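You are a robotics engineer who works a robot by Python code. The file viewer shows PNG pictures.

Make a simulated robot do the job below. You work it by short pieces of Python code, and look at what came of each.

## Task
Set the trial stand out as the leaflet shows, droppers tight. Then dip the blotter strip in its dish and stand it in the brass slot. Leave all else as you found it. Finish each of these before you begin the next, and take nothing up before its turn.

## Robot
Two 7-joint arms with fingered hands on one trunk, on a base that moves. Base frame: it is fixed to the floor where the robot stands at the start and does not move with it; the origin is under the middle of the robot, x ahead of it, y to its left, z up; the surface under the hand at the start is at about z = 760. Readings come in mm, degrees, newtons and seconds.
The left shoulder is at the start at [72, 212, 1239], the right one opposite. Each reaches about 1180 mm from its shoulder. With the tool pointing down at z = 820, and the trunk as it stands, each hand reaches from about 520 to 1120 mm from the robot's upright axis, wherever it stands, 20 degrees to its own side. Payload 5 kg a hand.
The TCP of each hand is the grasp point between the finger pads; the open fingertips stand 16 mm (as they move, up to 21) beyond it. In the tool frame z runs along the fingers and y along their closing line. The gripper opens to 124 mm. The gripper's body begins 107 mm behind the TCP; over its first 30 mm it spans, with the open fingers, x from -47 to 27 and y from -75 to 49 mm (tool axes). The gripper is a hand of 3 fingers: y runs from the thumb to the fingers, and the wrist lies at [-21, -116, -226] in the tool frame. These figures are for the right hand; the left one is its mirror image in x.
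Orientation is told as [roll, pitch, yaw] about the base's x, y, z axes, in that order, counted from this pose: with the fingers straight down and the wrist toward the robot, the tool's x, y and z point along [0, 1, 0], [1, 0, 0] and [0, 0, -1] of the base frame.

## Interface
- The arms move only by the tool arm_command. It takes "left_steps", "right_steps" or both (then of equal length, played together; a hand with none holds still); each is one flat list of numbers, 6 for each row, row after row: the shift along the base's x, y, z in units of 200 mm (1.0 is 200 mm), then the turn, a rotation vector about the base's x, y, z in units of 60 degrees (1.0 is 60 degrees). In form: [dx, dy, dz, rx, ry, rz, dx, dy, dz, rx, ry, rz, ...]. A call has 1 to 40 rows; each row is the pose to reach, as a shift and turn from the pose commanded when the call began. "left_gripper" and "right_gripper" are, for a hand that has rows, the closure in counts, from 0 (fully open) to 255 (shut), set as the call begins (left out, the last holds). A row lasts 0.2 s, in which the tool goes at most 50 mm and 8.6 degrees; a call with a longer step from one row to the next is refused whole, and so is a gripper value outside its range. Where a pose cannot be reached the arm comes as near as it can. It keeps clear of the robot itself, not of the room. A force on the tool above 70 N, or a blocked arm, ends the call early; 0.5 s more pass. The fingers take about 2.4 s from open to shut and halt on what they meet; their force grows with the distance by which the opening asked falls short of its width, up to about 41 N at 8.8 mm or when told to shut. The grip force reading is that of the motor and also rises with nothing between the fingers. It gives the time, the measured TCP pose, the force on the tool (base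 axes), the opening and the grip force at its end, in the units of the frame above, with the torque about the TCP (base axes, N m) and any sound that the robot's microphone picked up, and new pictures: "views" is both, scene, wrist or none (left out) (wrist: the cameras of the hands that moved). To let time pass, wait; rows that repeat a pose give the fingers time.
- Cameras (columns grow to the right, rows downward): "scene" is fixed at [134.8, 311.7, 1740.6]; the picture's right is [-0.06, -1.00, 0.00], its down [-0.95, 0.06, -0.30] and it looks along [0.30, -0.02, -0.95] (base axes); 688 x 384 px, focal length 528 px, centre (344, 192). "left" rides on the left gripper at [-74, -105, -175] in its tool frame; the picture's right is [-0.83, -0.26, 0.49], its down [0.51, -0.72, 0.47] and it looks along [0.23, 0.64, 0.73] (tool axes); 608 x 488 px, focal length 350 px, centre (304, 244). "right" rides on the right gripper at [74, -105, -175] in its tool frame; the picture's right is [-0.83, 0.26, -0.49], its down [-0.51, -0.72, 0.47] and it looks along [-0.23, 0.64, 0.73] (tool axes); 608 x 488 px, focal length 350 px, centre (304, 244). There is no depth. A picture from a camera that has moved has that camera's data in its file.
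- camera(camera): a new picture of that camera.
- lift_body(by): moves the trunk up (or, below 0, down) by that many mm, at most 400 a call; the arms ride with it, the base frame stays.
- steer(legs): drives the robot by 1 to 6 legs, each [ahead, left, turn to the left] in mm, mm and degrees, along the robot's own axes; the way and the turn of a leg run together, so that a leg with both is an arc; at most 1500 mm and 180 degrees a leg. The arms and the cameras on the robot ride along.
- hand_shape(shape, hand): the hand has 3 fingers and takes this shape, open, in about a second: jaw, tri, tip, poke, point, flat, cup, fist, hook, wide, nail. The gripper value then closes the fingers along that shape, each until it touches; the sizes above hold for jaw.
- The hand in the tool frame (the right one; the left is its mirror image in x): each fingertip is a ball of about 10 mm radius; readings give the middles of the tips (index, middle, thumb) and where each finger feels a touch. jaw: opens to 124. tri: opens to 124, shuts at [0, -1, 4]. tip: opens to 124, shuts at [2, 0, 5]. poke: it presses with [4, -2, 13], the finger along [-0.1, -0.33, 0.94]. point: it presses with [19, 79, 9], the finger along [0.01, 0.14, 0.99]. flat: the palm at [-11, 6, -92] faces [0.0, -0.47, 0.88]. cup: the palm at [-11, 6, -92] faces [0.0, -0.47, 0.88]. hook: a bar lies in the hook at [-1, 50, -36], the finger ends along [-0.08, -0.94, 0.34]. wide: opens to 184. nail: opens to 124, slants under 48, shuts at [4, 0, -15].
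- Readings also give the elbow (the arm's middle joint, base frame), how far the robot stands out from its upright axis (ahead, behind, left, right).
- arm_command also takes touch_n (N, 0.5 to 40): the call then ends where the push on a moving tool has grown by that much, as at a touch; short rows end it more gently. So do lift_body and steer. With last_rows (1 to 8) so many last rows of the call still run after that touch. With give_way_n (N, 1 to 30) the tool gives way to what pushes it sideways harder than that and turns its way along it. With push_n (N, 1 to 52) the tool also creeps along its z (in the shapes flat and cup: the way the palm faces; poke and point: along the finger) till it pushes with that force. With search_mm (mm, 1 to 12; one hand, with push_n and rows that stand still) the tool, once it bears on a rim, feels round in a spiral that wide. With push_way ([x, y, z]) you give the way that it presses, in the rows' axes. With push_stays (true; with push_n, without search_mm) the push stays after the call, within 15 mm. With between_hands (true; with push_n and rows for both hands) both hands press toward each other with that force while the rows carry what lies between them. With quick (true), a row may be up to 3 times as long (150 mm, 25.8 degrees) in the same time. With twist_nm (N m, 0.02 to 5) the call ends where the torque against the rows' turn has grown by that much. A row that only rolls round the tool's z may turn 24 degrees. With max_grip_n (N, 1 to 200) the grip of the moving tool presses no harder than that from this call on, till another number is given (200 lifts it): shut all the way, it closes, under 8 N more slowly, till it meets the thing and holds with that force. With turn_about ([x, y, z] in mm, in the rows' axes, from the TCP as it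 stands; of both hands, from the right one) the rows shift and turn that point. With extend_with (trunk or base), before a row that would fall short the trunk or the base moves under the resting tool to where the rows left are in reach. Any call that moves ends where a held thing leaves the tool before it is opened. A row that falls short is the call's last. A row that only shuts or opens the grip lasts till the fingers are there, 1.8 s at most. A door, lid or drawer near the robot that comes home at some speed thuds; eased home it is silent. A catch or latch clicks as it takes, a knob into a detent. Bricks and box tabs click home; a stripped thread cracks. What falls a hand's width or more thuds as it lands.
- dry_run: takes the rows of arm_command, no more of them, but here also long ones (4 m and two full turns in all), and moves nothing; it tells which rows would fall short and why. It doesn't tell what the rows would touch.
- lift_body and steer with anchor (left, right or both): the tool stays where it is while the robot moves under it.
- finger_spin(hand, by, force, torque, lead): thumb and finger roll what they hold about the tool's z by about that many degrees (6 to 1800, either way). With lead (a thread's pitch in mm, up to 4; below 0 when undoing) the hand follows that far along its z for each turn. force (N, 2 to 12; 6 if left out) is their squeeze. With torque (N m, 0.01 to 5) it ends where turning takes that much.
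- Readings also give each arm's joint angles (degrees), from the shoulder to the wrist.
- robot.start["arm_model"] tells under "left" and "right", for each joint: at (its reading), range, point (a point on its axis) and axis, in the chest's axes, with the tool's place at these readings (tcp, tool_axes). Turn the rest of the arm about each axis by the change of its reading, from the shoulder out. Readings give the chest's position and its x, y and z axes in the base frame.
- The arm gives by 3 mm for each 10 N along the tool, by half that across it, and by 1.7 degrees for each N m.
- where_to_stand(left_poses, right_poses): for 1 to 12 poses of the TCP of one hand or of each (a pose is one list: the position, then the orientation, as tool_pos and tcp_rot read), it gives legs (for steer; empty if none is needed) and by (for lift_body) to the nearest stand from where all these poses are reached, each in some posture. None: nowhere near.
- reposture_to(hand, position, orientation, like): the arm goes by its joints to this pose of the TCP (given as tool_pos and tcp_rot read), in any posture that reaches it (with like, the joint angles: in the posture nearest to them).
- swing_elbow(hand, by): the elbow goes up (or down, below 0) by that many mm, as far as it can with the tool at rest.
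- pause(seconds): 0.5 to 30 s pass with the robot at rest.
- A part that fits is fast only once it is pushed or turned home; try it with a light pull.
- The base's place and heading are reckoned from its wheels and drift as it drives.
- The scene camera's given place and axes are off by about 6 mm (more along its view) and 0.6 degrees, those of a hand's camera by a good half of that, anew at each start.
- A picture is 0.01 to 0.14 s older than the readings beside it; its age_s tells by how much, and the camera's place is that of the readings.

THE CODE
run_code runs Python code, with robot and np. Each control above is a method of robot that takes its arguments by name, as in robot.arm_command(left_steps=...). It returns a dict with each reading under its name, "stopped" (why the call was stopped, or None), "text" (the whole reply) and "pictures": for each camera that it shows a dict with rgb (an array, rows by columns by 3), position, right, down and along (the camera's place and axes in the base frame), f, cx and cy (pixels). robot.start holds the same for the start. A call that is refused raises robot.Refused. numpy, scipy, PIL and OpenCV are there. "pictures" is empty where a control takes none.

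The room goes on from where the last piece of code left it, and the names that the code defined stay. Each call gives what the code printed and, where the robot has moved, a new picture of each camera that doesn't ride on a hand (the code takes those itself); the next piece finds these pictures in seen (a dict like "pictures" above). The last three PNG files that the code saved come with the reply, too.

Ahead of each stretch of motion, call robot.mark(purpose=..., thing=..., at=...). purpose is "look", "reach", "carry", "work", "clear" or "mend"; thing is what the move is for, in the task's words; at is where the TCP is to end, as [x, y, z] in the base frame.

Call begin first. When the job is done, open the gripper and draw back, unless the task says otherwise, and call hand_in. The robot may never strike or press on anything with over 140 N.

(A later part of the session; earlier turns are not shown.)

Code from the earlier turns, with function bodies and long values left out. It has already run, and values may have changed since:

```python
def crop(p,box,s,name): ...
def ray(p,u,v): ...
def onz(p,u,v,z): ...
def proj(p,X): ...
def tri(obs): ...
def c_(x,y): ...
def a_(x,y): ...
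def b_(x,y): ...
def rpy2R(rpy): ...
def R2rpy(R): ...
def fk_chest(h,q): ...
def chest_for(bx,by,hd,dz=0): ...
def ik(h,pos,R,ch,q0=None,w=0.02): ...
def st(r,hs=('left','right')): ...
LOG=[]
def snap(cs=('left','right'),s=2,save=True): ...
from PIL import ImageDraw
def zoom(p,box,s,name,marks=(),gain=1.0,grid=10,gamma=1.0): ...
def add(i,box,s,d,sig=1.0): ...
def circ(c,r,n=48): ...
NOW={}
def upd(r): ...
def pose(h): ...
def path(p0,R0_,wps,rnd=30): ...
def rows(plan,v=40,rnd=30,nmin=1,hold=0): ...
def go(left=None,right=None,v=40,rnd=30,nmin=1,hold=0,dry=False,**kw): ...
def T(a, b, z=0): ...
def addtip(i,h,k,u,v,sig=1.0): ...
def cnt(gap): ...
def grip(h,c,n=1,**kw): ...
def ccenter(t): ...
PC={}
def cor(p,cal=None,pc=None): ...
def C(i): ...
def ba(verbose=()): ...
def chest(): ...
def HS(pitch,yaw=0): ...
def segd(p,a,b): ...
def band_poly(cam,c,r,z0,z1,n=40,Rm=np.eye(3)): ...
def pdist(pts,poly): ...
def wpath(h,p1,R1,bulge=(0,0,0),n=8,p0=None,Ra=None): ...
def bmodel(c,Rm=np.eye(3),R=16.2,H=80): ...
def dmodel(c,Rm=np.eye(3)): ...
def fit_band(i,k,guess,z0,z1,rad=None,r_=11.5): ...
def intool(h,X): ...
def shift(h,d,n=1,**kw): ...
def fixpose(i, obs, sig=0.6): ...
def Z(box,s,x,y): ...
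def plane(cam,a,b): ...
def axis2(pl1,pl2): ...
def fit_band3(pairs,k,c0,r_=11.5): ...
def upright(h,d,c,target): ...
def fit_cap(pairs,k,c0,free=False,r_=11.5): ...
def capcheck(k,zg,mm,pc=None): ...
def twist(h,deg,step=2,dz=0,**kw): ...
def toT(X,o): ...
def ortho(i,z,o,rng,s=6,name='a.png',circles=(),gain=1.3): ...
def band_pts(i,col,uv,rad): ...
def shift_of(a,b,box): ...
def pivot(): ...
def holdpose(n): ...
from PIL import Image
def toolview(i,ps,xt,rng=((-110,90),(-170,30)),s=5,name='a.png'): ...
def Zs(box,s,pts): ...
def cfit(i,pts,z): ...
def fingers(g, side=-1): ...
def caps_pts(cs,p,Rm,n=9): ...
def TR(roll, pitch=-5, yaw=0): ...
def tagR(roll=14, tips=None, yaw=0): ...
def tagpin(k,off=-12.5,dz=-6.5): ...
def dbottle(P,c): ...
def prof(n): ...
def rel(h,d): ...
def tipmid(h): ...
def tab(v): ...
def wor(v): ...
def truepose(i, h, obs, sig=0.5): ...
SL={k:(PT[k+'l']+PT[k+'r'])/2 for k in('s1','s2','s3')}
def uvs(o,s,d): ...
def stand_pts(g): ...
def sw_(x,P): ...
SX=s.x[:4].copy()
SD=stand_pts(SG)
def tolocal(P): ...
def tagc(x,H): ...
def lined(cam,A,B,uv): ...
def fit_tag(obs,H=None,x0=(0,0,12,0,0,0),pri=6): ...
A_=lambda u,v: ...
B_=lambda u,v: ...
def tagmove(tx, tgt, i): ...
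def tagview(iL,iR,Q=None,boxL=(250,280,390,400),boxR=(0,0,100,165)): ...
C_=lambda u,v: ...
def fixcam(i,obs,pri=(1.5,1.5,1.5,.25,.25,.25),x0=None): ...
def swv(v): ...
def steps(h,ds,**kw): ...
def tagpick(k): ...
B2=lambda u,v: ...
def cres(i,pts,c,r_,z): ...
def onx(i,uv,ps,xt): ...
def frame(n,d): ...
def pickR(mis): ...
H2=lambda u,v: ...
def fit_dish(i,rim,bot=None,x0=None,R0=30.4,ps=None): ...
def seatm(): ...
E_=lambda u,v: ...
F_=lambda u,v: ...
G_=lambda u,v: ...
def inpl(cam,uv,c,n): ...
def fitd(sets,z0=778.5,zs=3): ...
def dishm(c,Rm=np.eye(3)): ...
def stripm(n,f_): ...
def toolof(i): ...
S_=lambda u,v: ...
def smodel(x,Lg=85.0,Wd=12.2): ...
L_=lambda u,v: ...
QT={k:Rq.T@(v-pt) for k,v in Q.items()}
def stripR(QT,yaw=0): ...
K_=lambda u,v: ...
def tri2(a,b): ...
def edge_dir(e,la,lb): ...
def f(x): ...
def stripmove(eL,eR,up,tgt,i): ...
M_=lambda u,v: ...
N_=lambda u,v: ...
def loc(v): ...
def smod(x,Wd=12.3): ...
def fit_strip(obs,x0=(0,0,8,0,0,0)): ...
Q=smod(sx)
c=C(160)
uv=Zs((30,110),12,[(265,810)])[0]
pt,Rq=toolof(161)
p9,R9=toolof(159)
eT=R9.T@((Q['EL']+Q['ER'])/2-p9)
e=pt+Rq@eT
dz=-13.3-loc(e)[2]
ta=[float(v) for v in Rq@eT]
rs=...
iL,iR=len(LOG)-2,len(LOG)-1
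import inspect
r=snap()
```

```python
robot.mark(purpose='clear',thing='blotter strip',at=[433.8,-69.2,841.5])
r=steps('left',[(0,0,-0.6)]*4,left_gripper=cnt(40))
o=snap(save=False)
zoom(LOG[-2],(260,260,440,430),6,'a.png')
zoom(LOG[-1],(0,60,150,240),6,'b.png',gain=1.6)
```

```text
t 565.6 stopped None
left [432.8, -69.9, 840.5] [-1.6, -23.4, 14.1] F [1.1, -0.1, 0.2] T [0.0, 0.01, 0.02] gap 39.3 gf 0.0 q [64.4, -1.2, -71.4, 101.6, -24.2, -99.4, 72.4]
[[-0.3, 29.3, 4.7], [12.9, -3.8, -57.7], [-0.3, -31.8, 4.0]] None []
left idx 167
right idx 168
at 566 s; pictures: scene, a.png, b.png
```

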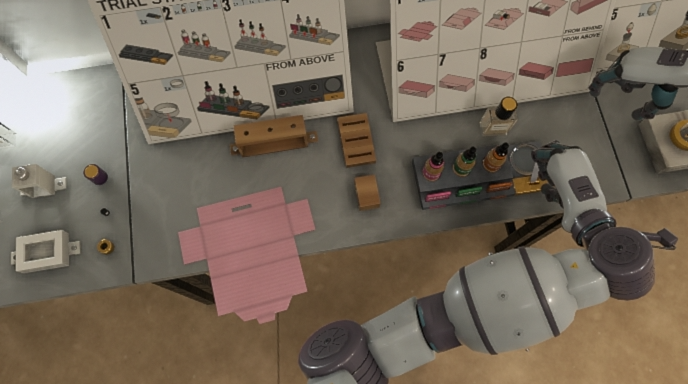

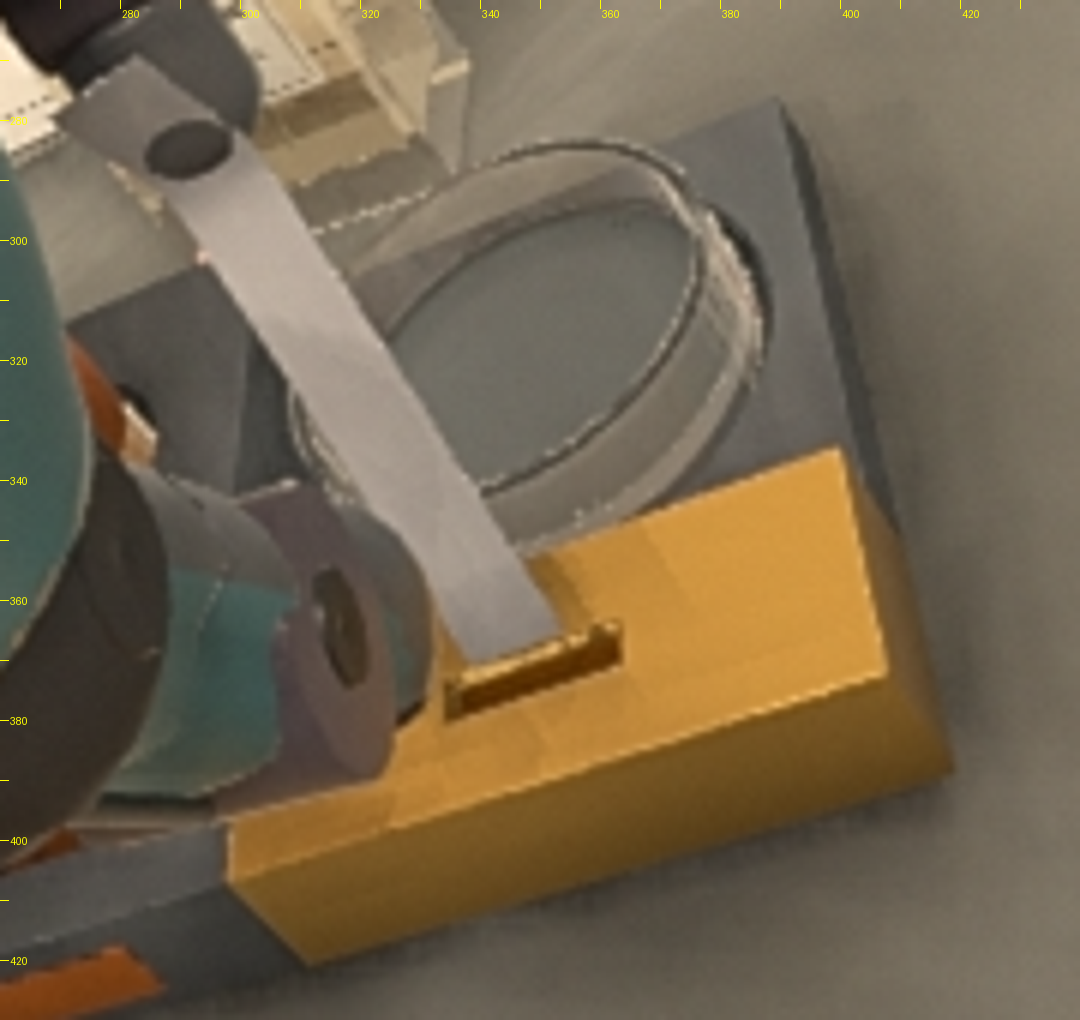

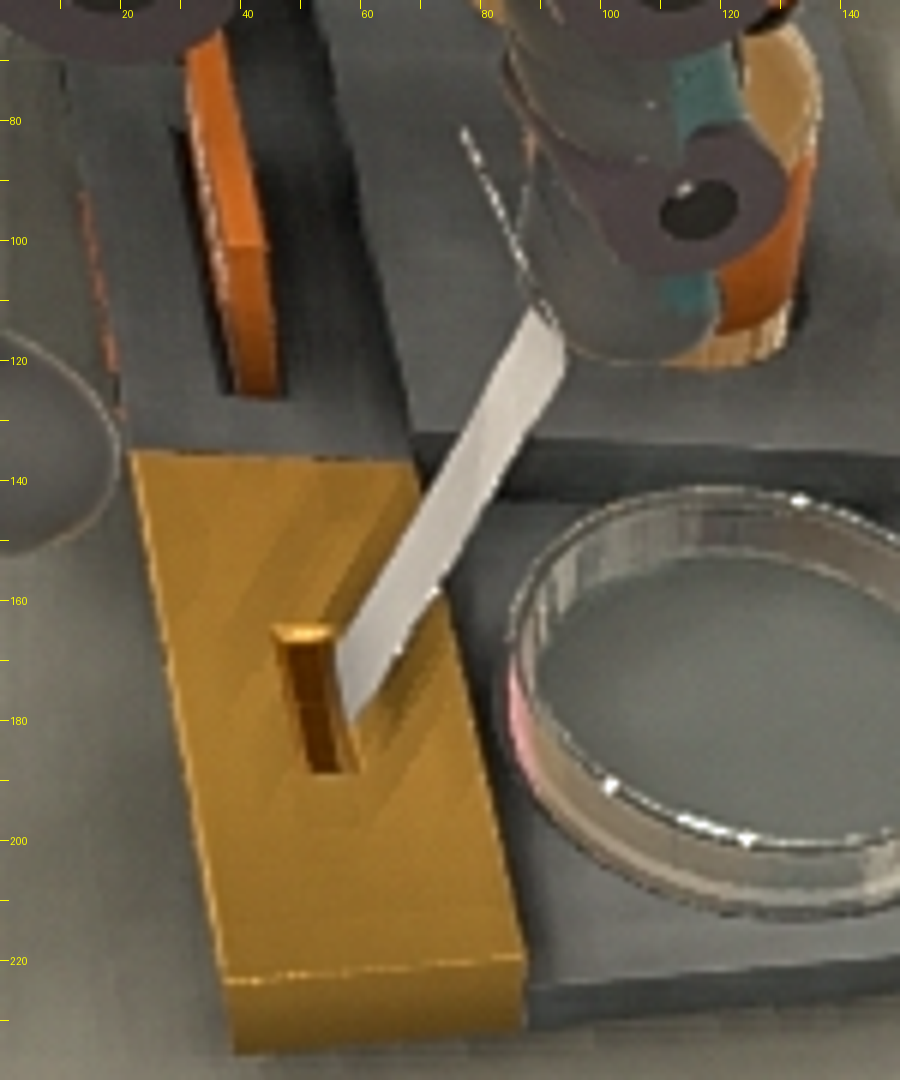

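```python
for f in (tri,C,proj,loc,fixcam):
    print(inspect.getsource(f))
print(PC.keys())
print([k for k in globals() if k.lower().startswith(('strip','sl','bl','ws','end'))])
zoom(LOG[165],(300,300,400,400),9,'a.png')
zoom(LOG[166],(10,100,110,210),9,'b.png',gain=1.6)
zoom(LOG[167],(300,320,400,400),11,'c.png')
```

```text
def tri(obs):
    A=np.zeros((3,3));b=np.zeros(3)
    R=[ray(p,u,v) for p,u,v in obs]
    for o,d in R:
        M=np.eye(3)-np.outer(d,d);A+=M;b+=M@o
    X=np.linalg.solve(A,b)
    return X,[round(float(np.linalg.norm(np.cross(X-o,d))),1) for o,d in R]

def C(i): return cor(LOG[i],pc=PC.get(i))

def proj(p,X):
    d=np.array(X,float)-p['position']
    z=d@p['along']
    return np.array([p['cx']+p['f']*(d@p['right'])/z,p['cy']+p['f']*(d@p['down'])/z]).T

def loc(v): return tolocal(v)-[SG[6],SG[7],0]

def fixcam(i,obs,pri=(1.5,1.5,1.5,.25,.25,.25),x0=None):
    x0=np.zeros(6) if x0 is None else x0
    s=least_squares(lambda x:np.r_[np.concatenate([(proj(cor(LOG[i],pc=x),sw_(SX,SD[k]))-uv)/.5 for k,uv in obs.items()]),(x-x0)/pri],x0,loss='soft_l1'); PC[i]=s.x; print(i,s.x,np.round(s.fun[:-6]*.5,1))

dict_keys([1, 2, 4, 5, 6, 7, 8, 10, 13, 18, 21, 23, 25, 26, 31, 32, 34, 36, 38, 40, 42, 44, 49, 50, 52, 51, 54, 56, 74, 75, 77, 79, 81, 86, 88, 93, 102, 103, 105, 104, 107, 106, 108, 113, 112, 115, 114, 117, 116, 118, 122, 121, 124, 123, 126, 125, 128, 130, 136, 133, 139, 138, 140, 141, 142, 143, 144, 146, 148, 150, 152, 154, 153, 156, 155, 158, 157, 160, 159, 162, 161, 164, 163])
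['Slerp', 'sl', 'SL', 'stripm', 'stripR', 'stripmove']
at 566 s; pictures: a.png, b.png, c.png
```

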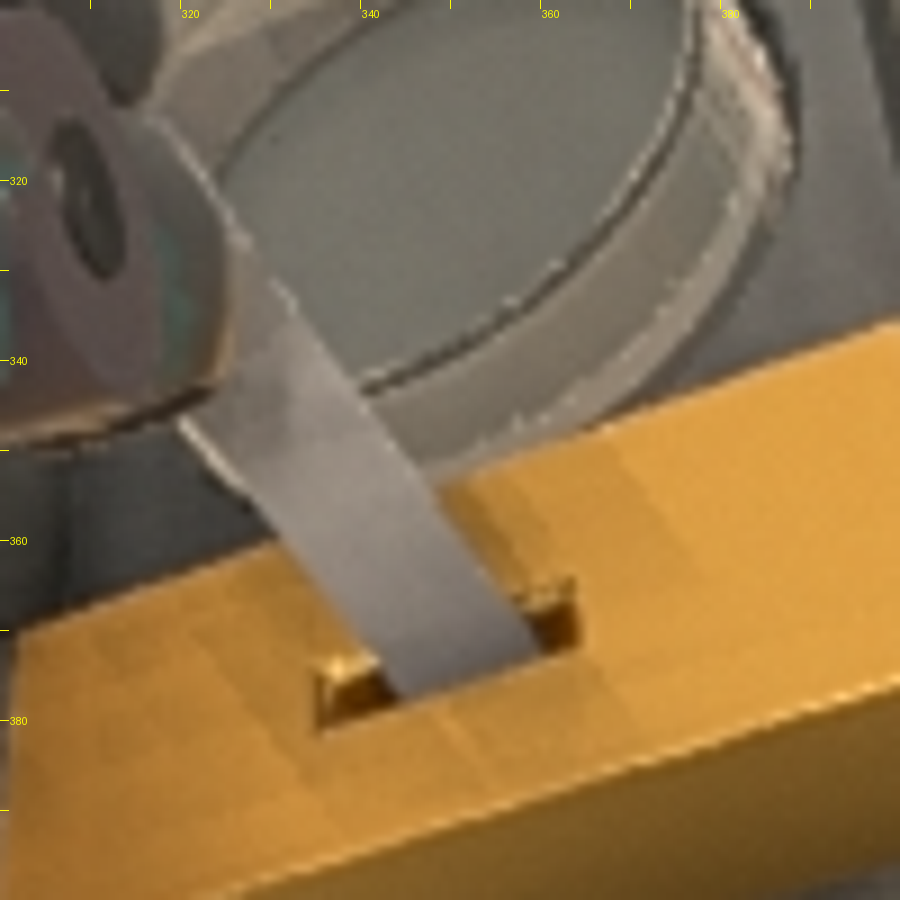

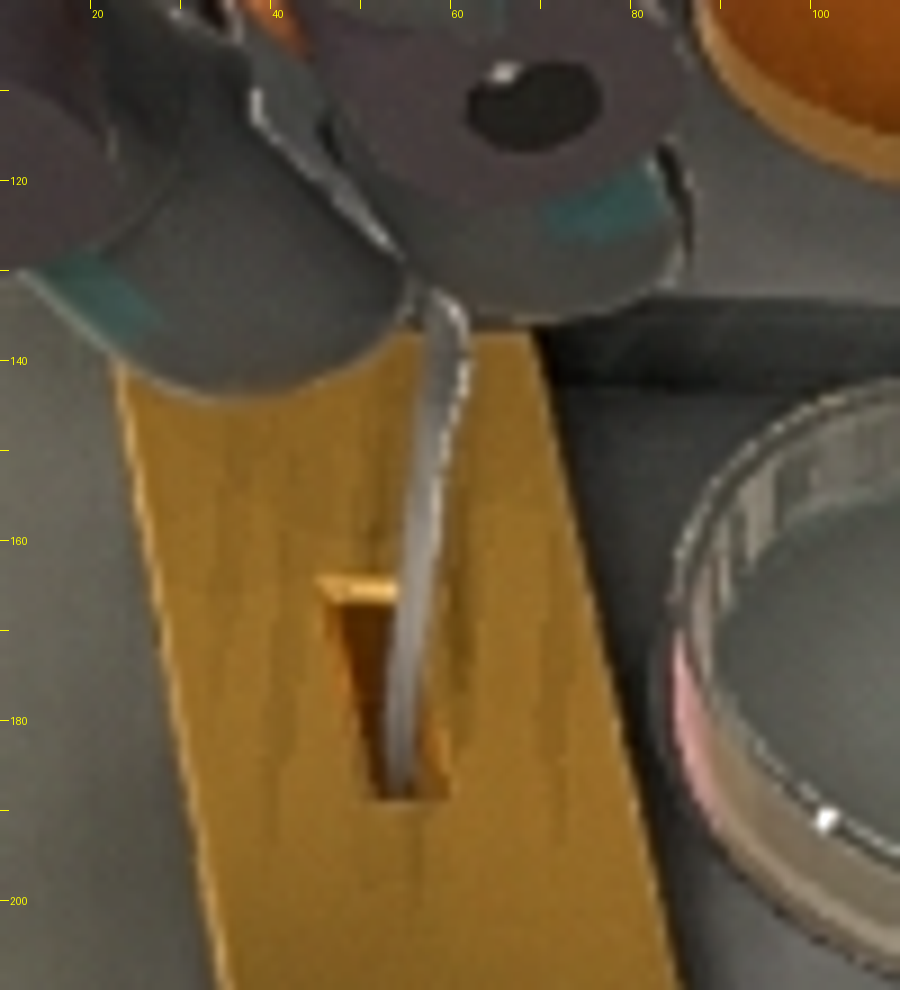

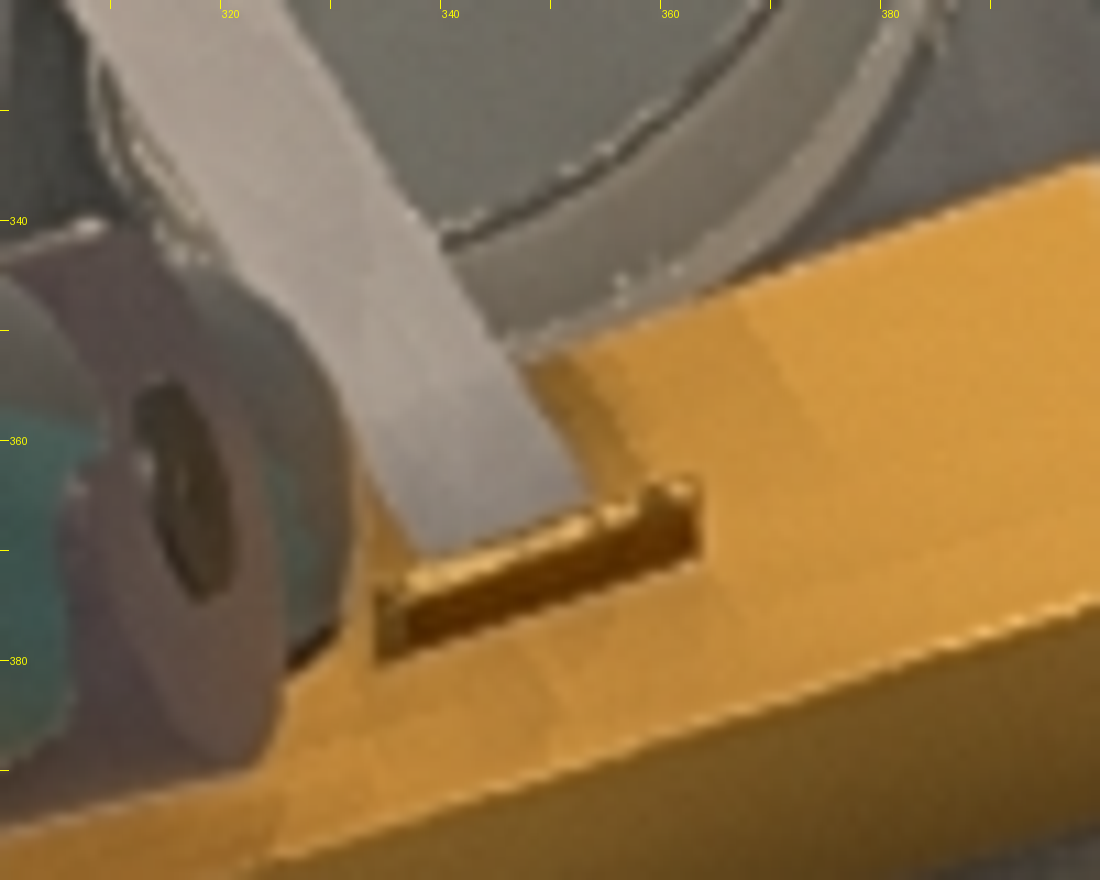

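```python
PC[168]=PC[160];PC[166]=PC[160];PC[165]=PC[163];PC[167]=PC[163]
print(PC[163],PC[160])
print(SL); print(SD.keys())
zoom(LOG[167],(255,255,335,335),12,'a.png')
zoom(LOG[168],(50,70,120,140),13,'b.png',gain=1.6)
zoom(LOG[168],(35,145,95,205),15,'c.png',gain=1.6)
```

```text
[ 1.71 -0.89 -0.31  0.1  -0.4  -0.09] [-1.2  -1.23 -0.29 -0.07 -0.08  0.07]
{'s1': array([410.04, 121.79, 779.55]), 's2': array([416.55,  62.45, 779.53]), 's3': array([423.53,   2.65, 779.46])}
dict_keys(['s1FL', 's1FR', 's1BL', 's1BR', 's2FL', 's2FR', 's2BL', 's2BR', 's3FL', 's3FR', 's3BL', 's3BR', 'bFL', 'bFR', 'bBL', 'bBR', 'qFL', 'qFR', 'qBL', 'qBR', 'uFR', 'uBR', 'pBR'])
at 566 s; pictures: a.png, b.png, c.png
```

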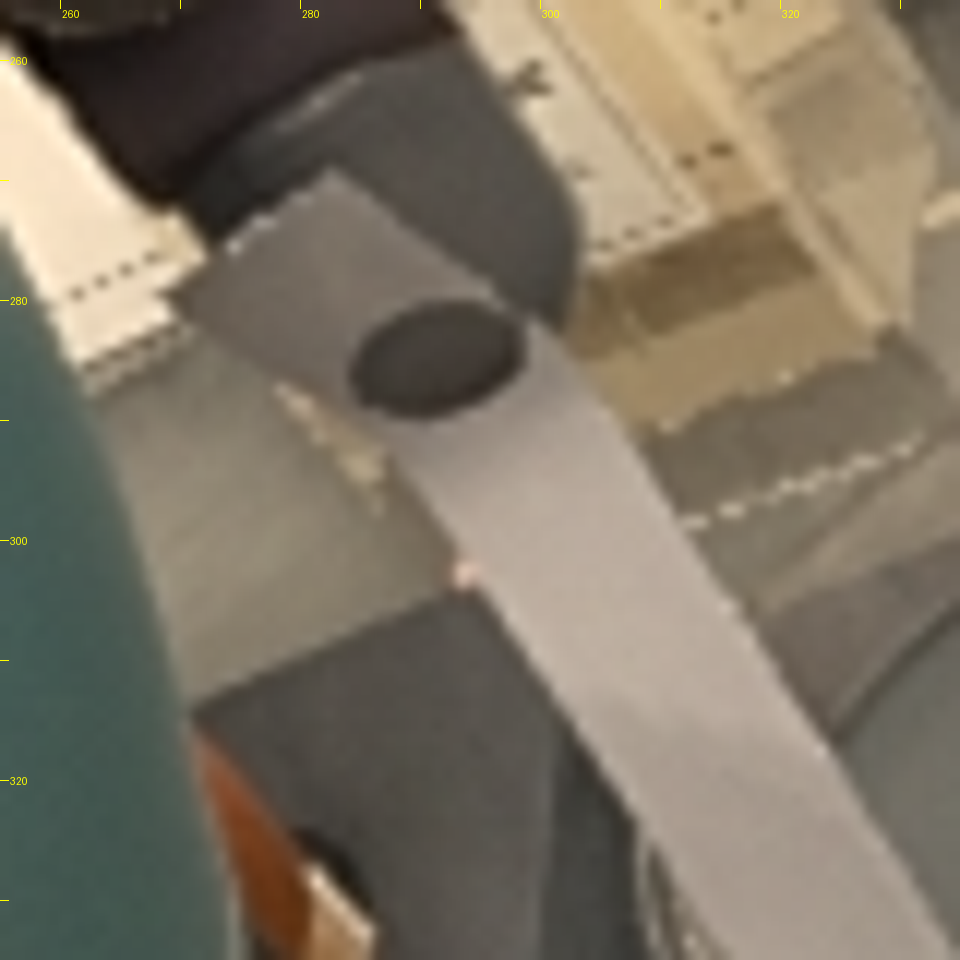

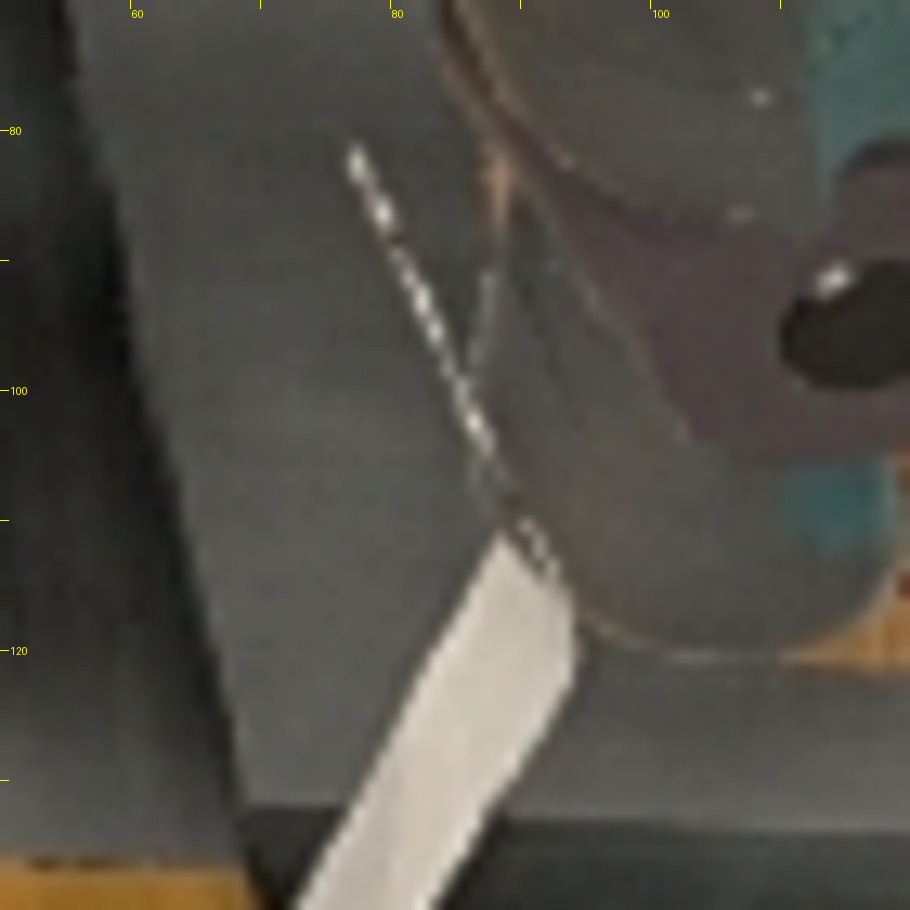

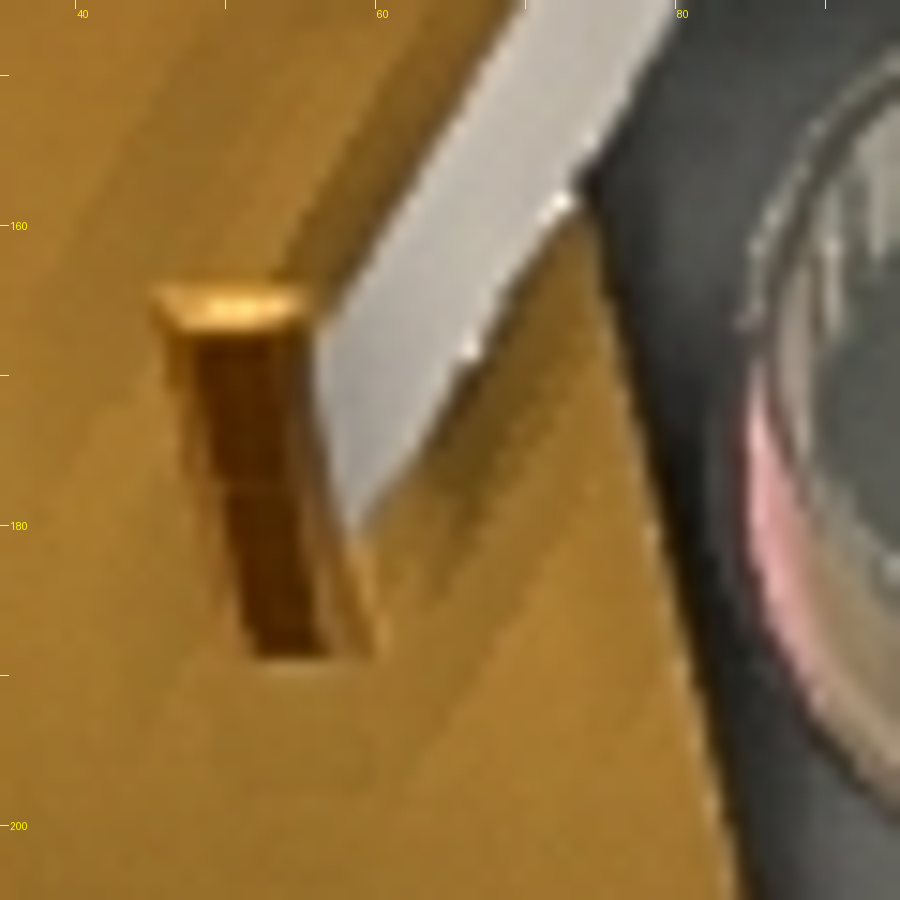

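```python
fixcam(167,{'bFL':(298.0,406.8),'bFR':(407.6,372.3),'bBR':(399.5,334.7),'qFL':(334.2,380.3),'qFR':(363.8,371.0)},x0=PC[163])
L=C(167);Rr=C(168)
pts={'topL':((268.8,279.5),(77.2,81.5)),'creaseL':((287,292.5),(88.6,111.2)),'creaseR':((301,282.7),(94.2,121.5)),'footL':((338.2,370.6),(56,167.5)),'footR':((354,365.2),(58.5,181))}
P={}
for k,(a,b) in pts.items():
    X,e=tri([(L,*a),(Rr,*b)]); P[k]=X; print(k,X,loc(X),e)
print('len crease-foot',np.linalg.norm(P['creaseL']-P['footL']),np.linalg.norm(P['creaseR']-P['footR']),'top-crease',np.linalg.norm(P['topL']-P['creaseL']))
for k in('qFL','qFR','qBL','qBR'): print(k,loc(sw_(SX,SD[k])),proj(L,sw_(SX,SD[k])),proj(Rr,sw_(SX,SD[k])))
try: print({k:v for k,v in QT.items()})
except Exception as e: print(e)
p,R=pose('left'); print('index tip',loc(p+R@np.array([-0.3,29.3,4.7])),'thumb',loc(p+R@np.array([-0.3,-31.8,4.0])))
```

```text
167 [ 0.57  0.    0.13  0.1  -0.35 -0.04] [-0.1 -0.  -0.  -0.2  0.1  0.1 -0.4  0.6  0.3 -0.2]
topL [448.3  -58.42 859.67] [16.36 11.55 80.07] [0.2, 0.2]
creaseL [454.67 -59.52 840.28] [22.58  9.78 60.68] [1.8, 1.8]
creaseR [457.1  -70.78 842.34] [23.81 -1.67 62.73] [1.2, 1.2]
footL [435.22 -64.1  780.78] [2.76 7.29 1.17] [0.2, 0.2]
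footR [436.39 -76.18 780.77] [ 2.65 -4.85  1.16] [0.0, 0.0]
len crease-foot 62.7692155473311 65.17836412593921 top-crease 20.439695336140424
qFL [-3.28 11.23  0.  ] [333.76 380.88] [ 45.35 164.41]
qFR [ -3.28 -11.23   0.  ] [364.1 370.8] [ 50.15 189.37]
qBL [ 3.28 11.23  0.  ] [333.75 372.63] [ 56.01 164.45]
qBR [  3.28 -11.23   0.  ] [363.37 362.52] [ 61.01 189.03]
{'NL': array([-9.58, 10.13, -5.67]), 'NR': array([ 2.48, 11.77, -6.51]), 'FL': array([  1.86, -39.11,  62.66]), 'FR': array([ 13.92, -37.46,  61.83])}
index tip [28.27  5.37 68.23] thumb [-27.53  -2.5   44.6 ]
at 566 s; pictures: none, as the robot has not moved
```

```python
for i in range(136,169):
    p=LOG[i]; r=p['r']
    print(i,p['cam'],r.get('time'),r.get('left_tool_pos'),r.get('left_tcp_rot'),r.get('left_opening'))
def sheet(ids,box,s,name,gain=1.0):
    ims=[]
    for i in ids:
        zoom(LOG[i],box,s,'t.png',gain=gain); im=Image.open('t.png').copy(); ImageDraw.Draw(im).text((30,30),str(i),fill='red'); ims.append(im)
    W=sum(i.width for i in ims); o=Image.new('RGB',(W,ims[0].height)); x=0
    for im in ims: o.paste(im,(x,0)); x+=im.width
    o.save(name)
import os
sheet([156,158,160,162],(10,60,110,210),4.5,'a.png',1.6)
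sheet([164,166,168],(10,60,110,210),5.5,'b.png',1.6)
os.remove('t.png')
```

```text
136 right None None None None
137 left None None None None
138 right None None None None
139 left None None None None
140 right None None None None
141 left None None None None
142 right None None None None
143 left None None None None
144 left None None None None
145 right None None None None
146 left None None None None
147 left None None None None
148 left None None None None
149 scene None None None None
150 left None None None None
151 scene None None None None
152 left None None None None
153 left None None None None
154 right None None None None
155 left None None None None
156 right None None None None
157 left None None None None
158 right None None None None
159 left None None None None
160 right None None None None
161 left None None None None
162 right None None None None
163 left None None None None
164 right None None None None
165 left None None None None
166 right None None None None
167 left None None None None
168 right None None None None
at 566 s; pictures: a.png, b.png
```

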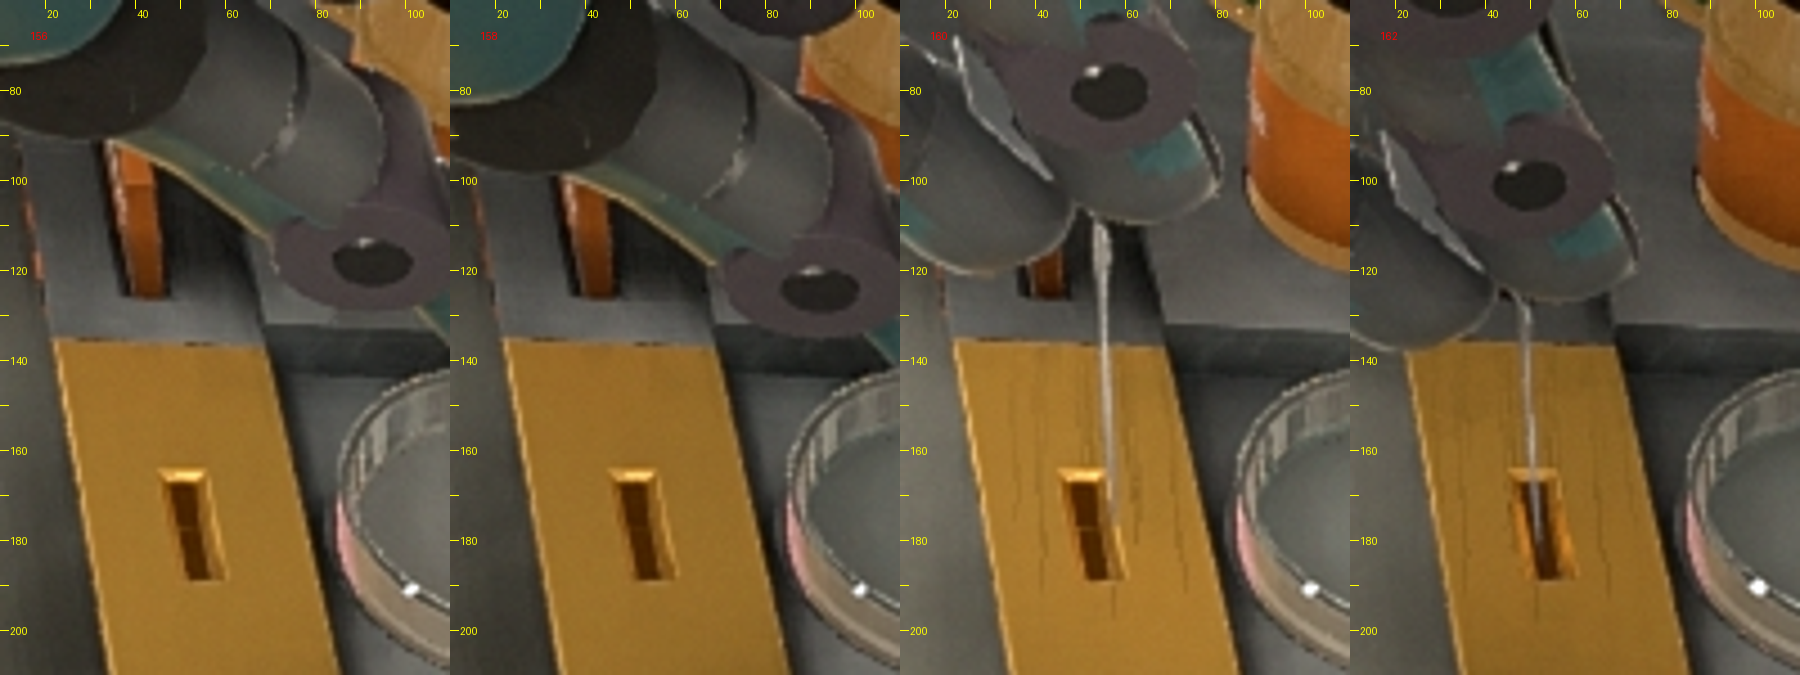

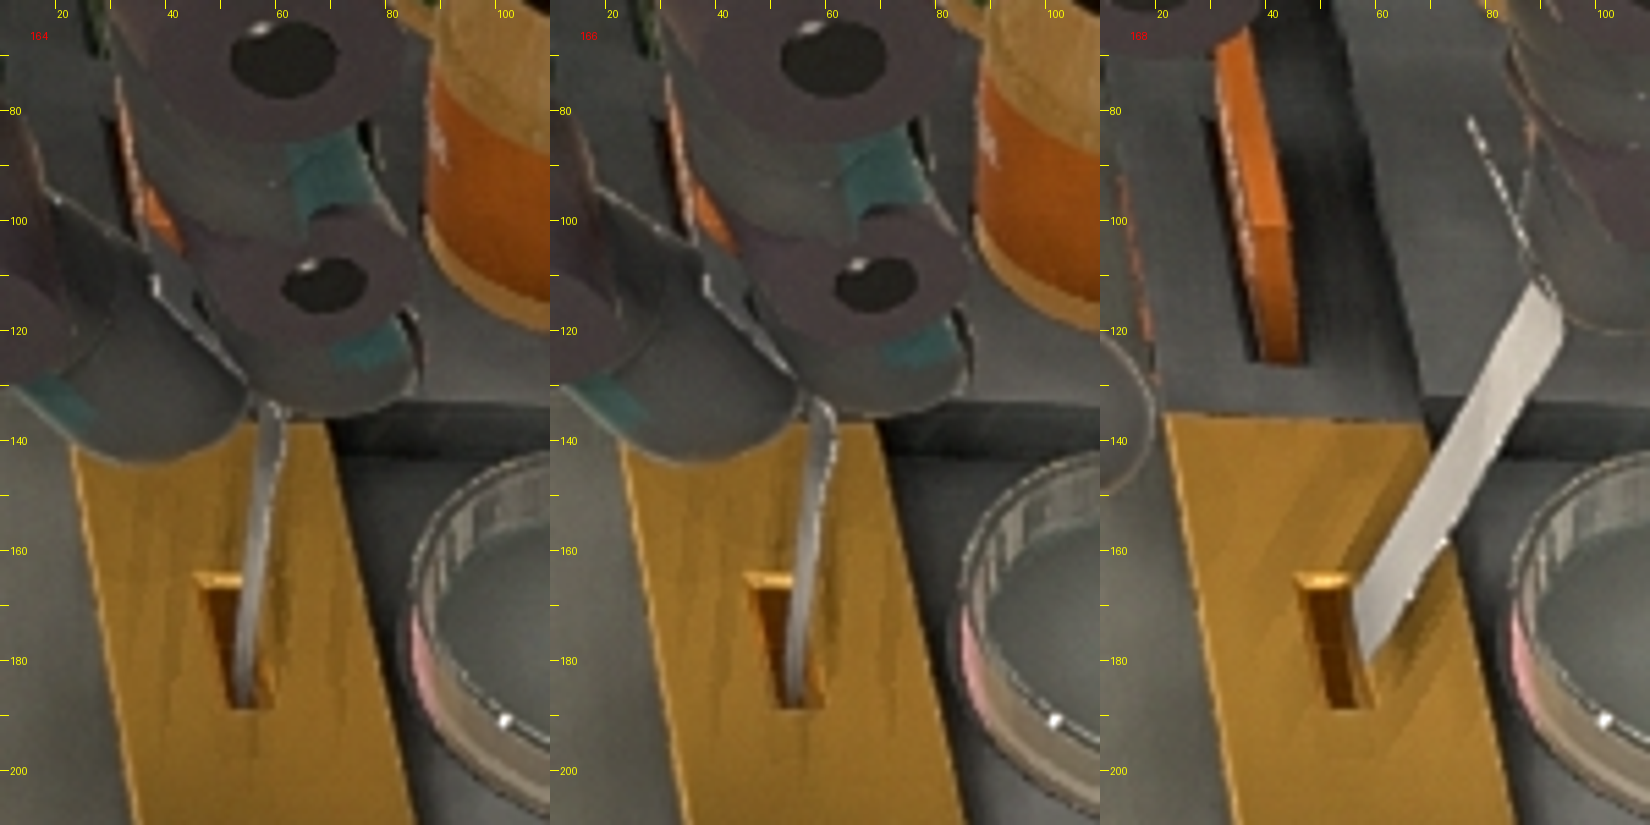

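```python
o=snap(save=False)
PC[169]=PC[167];PC[170]=PC[160]
zoom(LOG[-2],(260,260,440,430),6,'a.png')
zoom(LOG[-1],(0,60,150,240),6,'b.png',gain=1.6)
print(r['text'] if 'text' in r else NOW.get('text'))
print(NOW.keys() if hasattr(NOW,'keys') else NOW)
```

```text
left idx 169
right idx 170
taken
dict_keys(['stopped', 'text', 'clock', 'left_tool_pos', 'left_tcp_rot', 'left_wrist_force', 'left_torque', 'left_finger_gap', 'left_finger_force', 'left_shape', 'left_fingertips', 'left_joint angles', 'left_elbow', 'right_tool_pos', 'right_tcp_rot', 'right_wrist_force', 'right_torque', 'right_finger_gap', 'right_finger_force', 'right_shape', 'right_fingertips', 'right_joint angles', 'right_elbow', 'trunk travel left (down, up)', 'robot x, y, heading', 'stands out', 'chest position', 'chest axes', "left joints allow a turn about the tool's z of", "right joints allow a turn about the tool's z of", 'left_mean force', 'left_touch', 'right_mean force', 'stopped in row 8 (left hand)', 'stopped in row 6 (left hand)', 'right_touch', 'stopped in row 7 (left hand)', 'fingers rolled', 'strokes', 'stopped in row 9 (left hand)', 'stopped in row 12 (left hand)', 'stopped in row 16 (left hand)', 'stopped in row 13 (left hand)', 'stopped in row 8 (right hand)', 'stopped in row 9 (right hand)'])
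at 569 s; pictures: a.png, b.png
```

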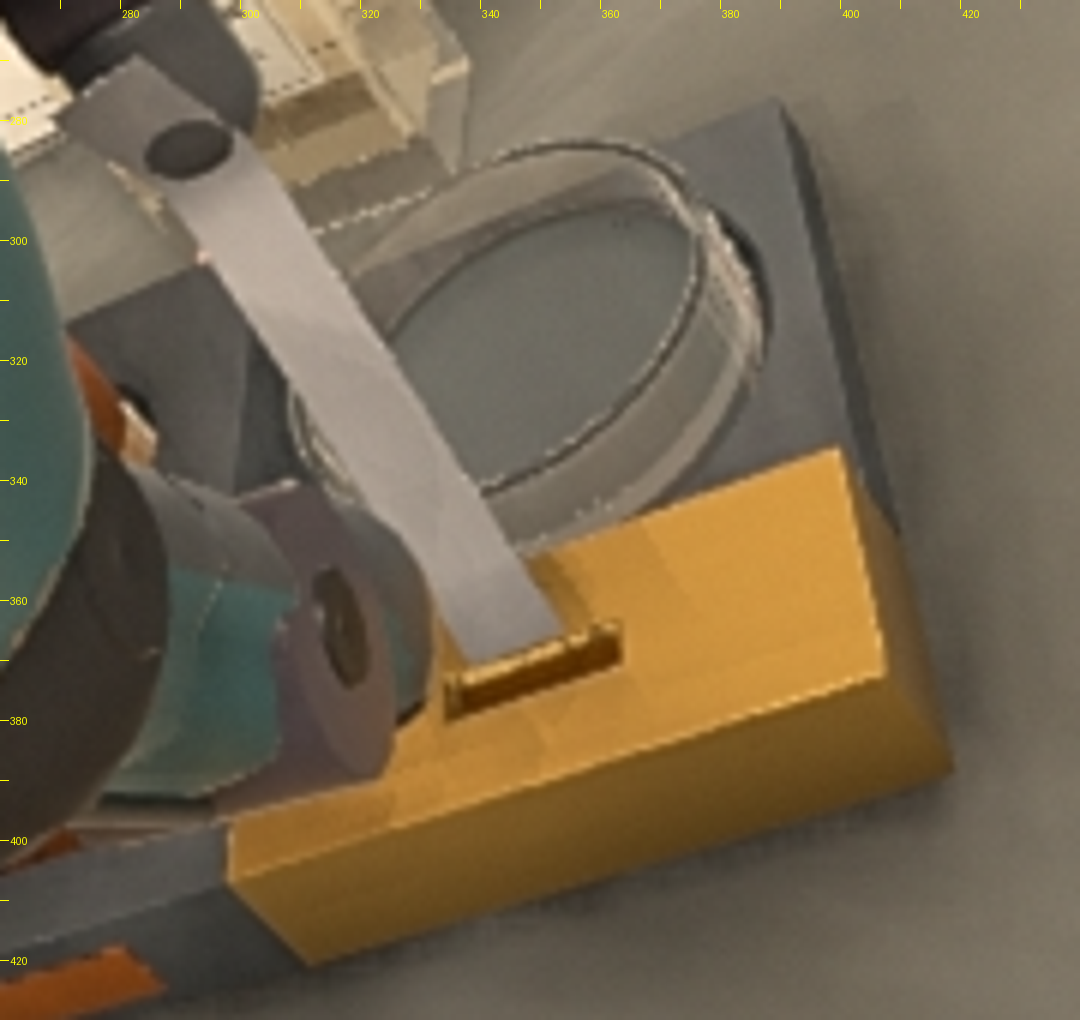

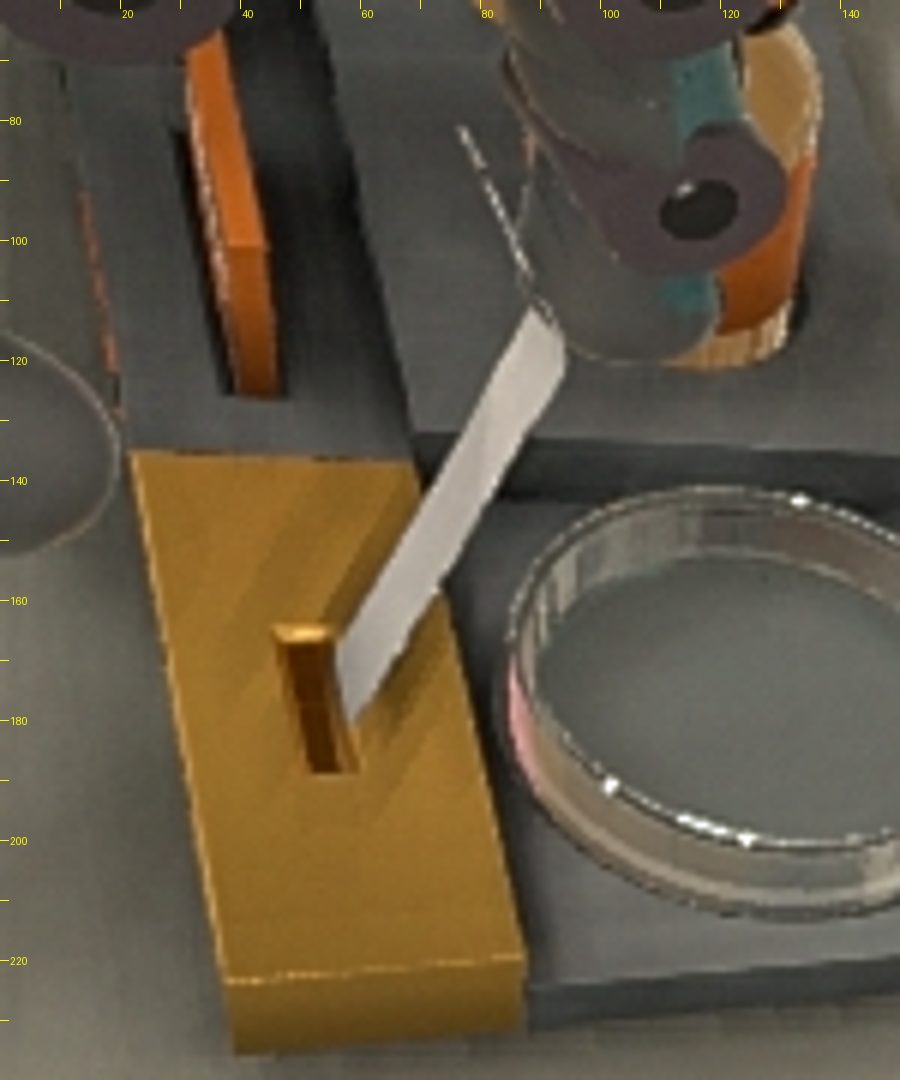

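```python
ims=[Image.fromarray(LOG[i]['rgb']) for i in (141,143,144,146,147,148)]
o=Image.new('RGB',(608*3,488*2))
for k,im in enumerate(ims): o.paste(im,((k%3)*608,(k//3)*488))
o.save('a.png')
ims=[Image.fromarray(LOG[i]['rgb']) for i in (150,152,153,155,159,161)]
o=Image.new('RGB',(608*3,488*2))
for k,im in enumerate(ims): o.paste(im,((k%3)*608,(k//3)*488))
o.save('b.png')
```

```text
at 569 s; pictures: a.png, b.png
```

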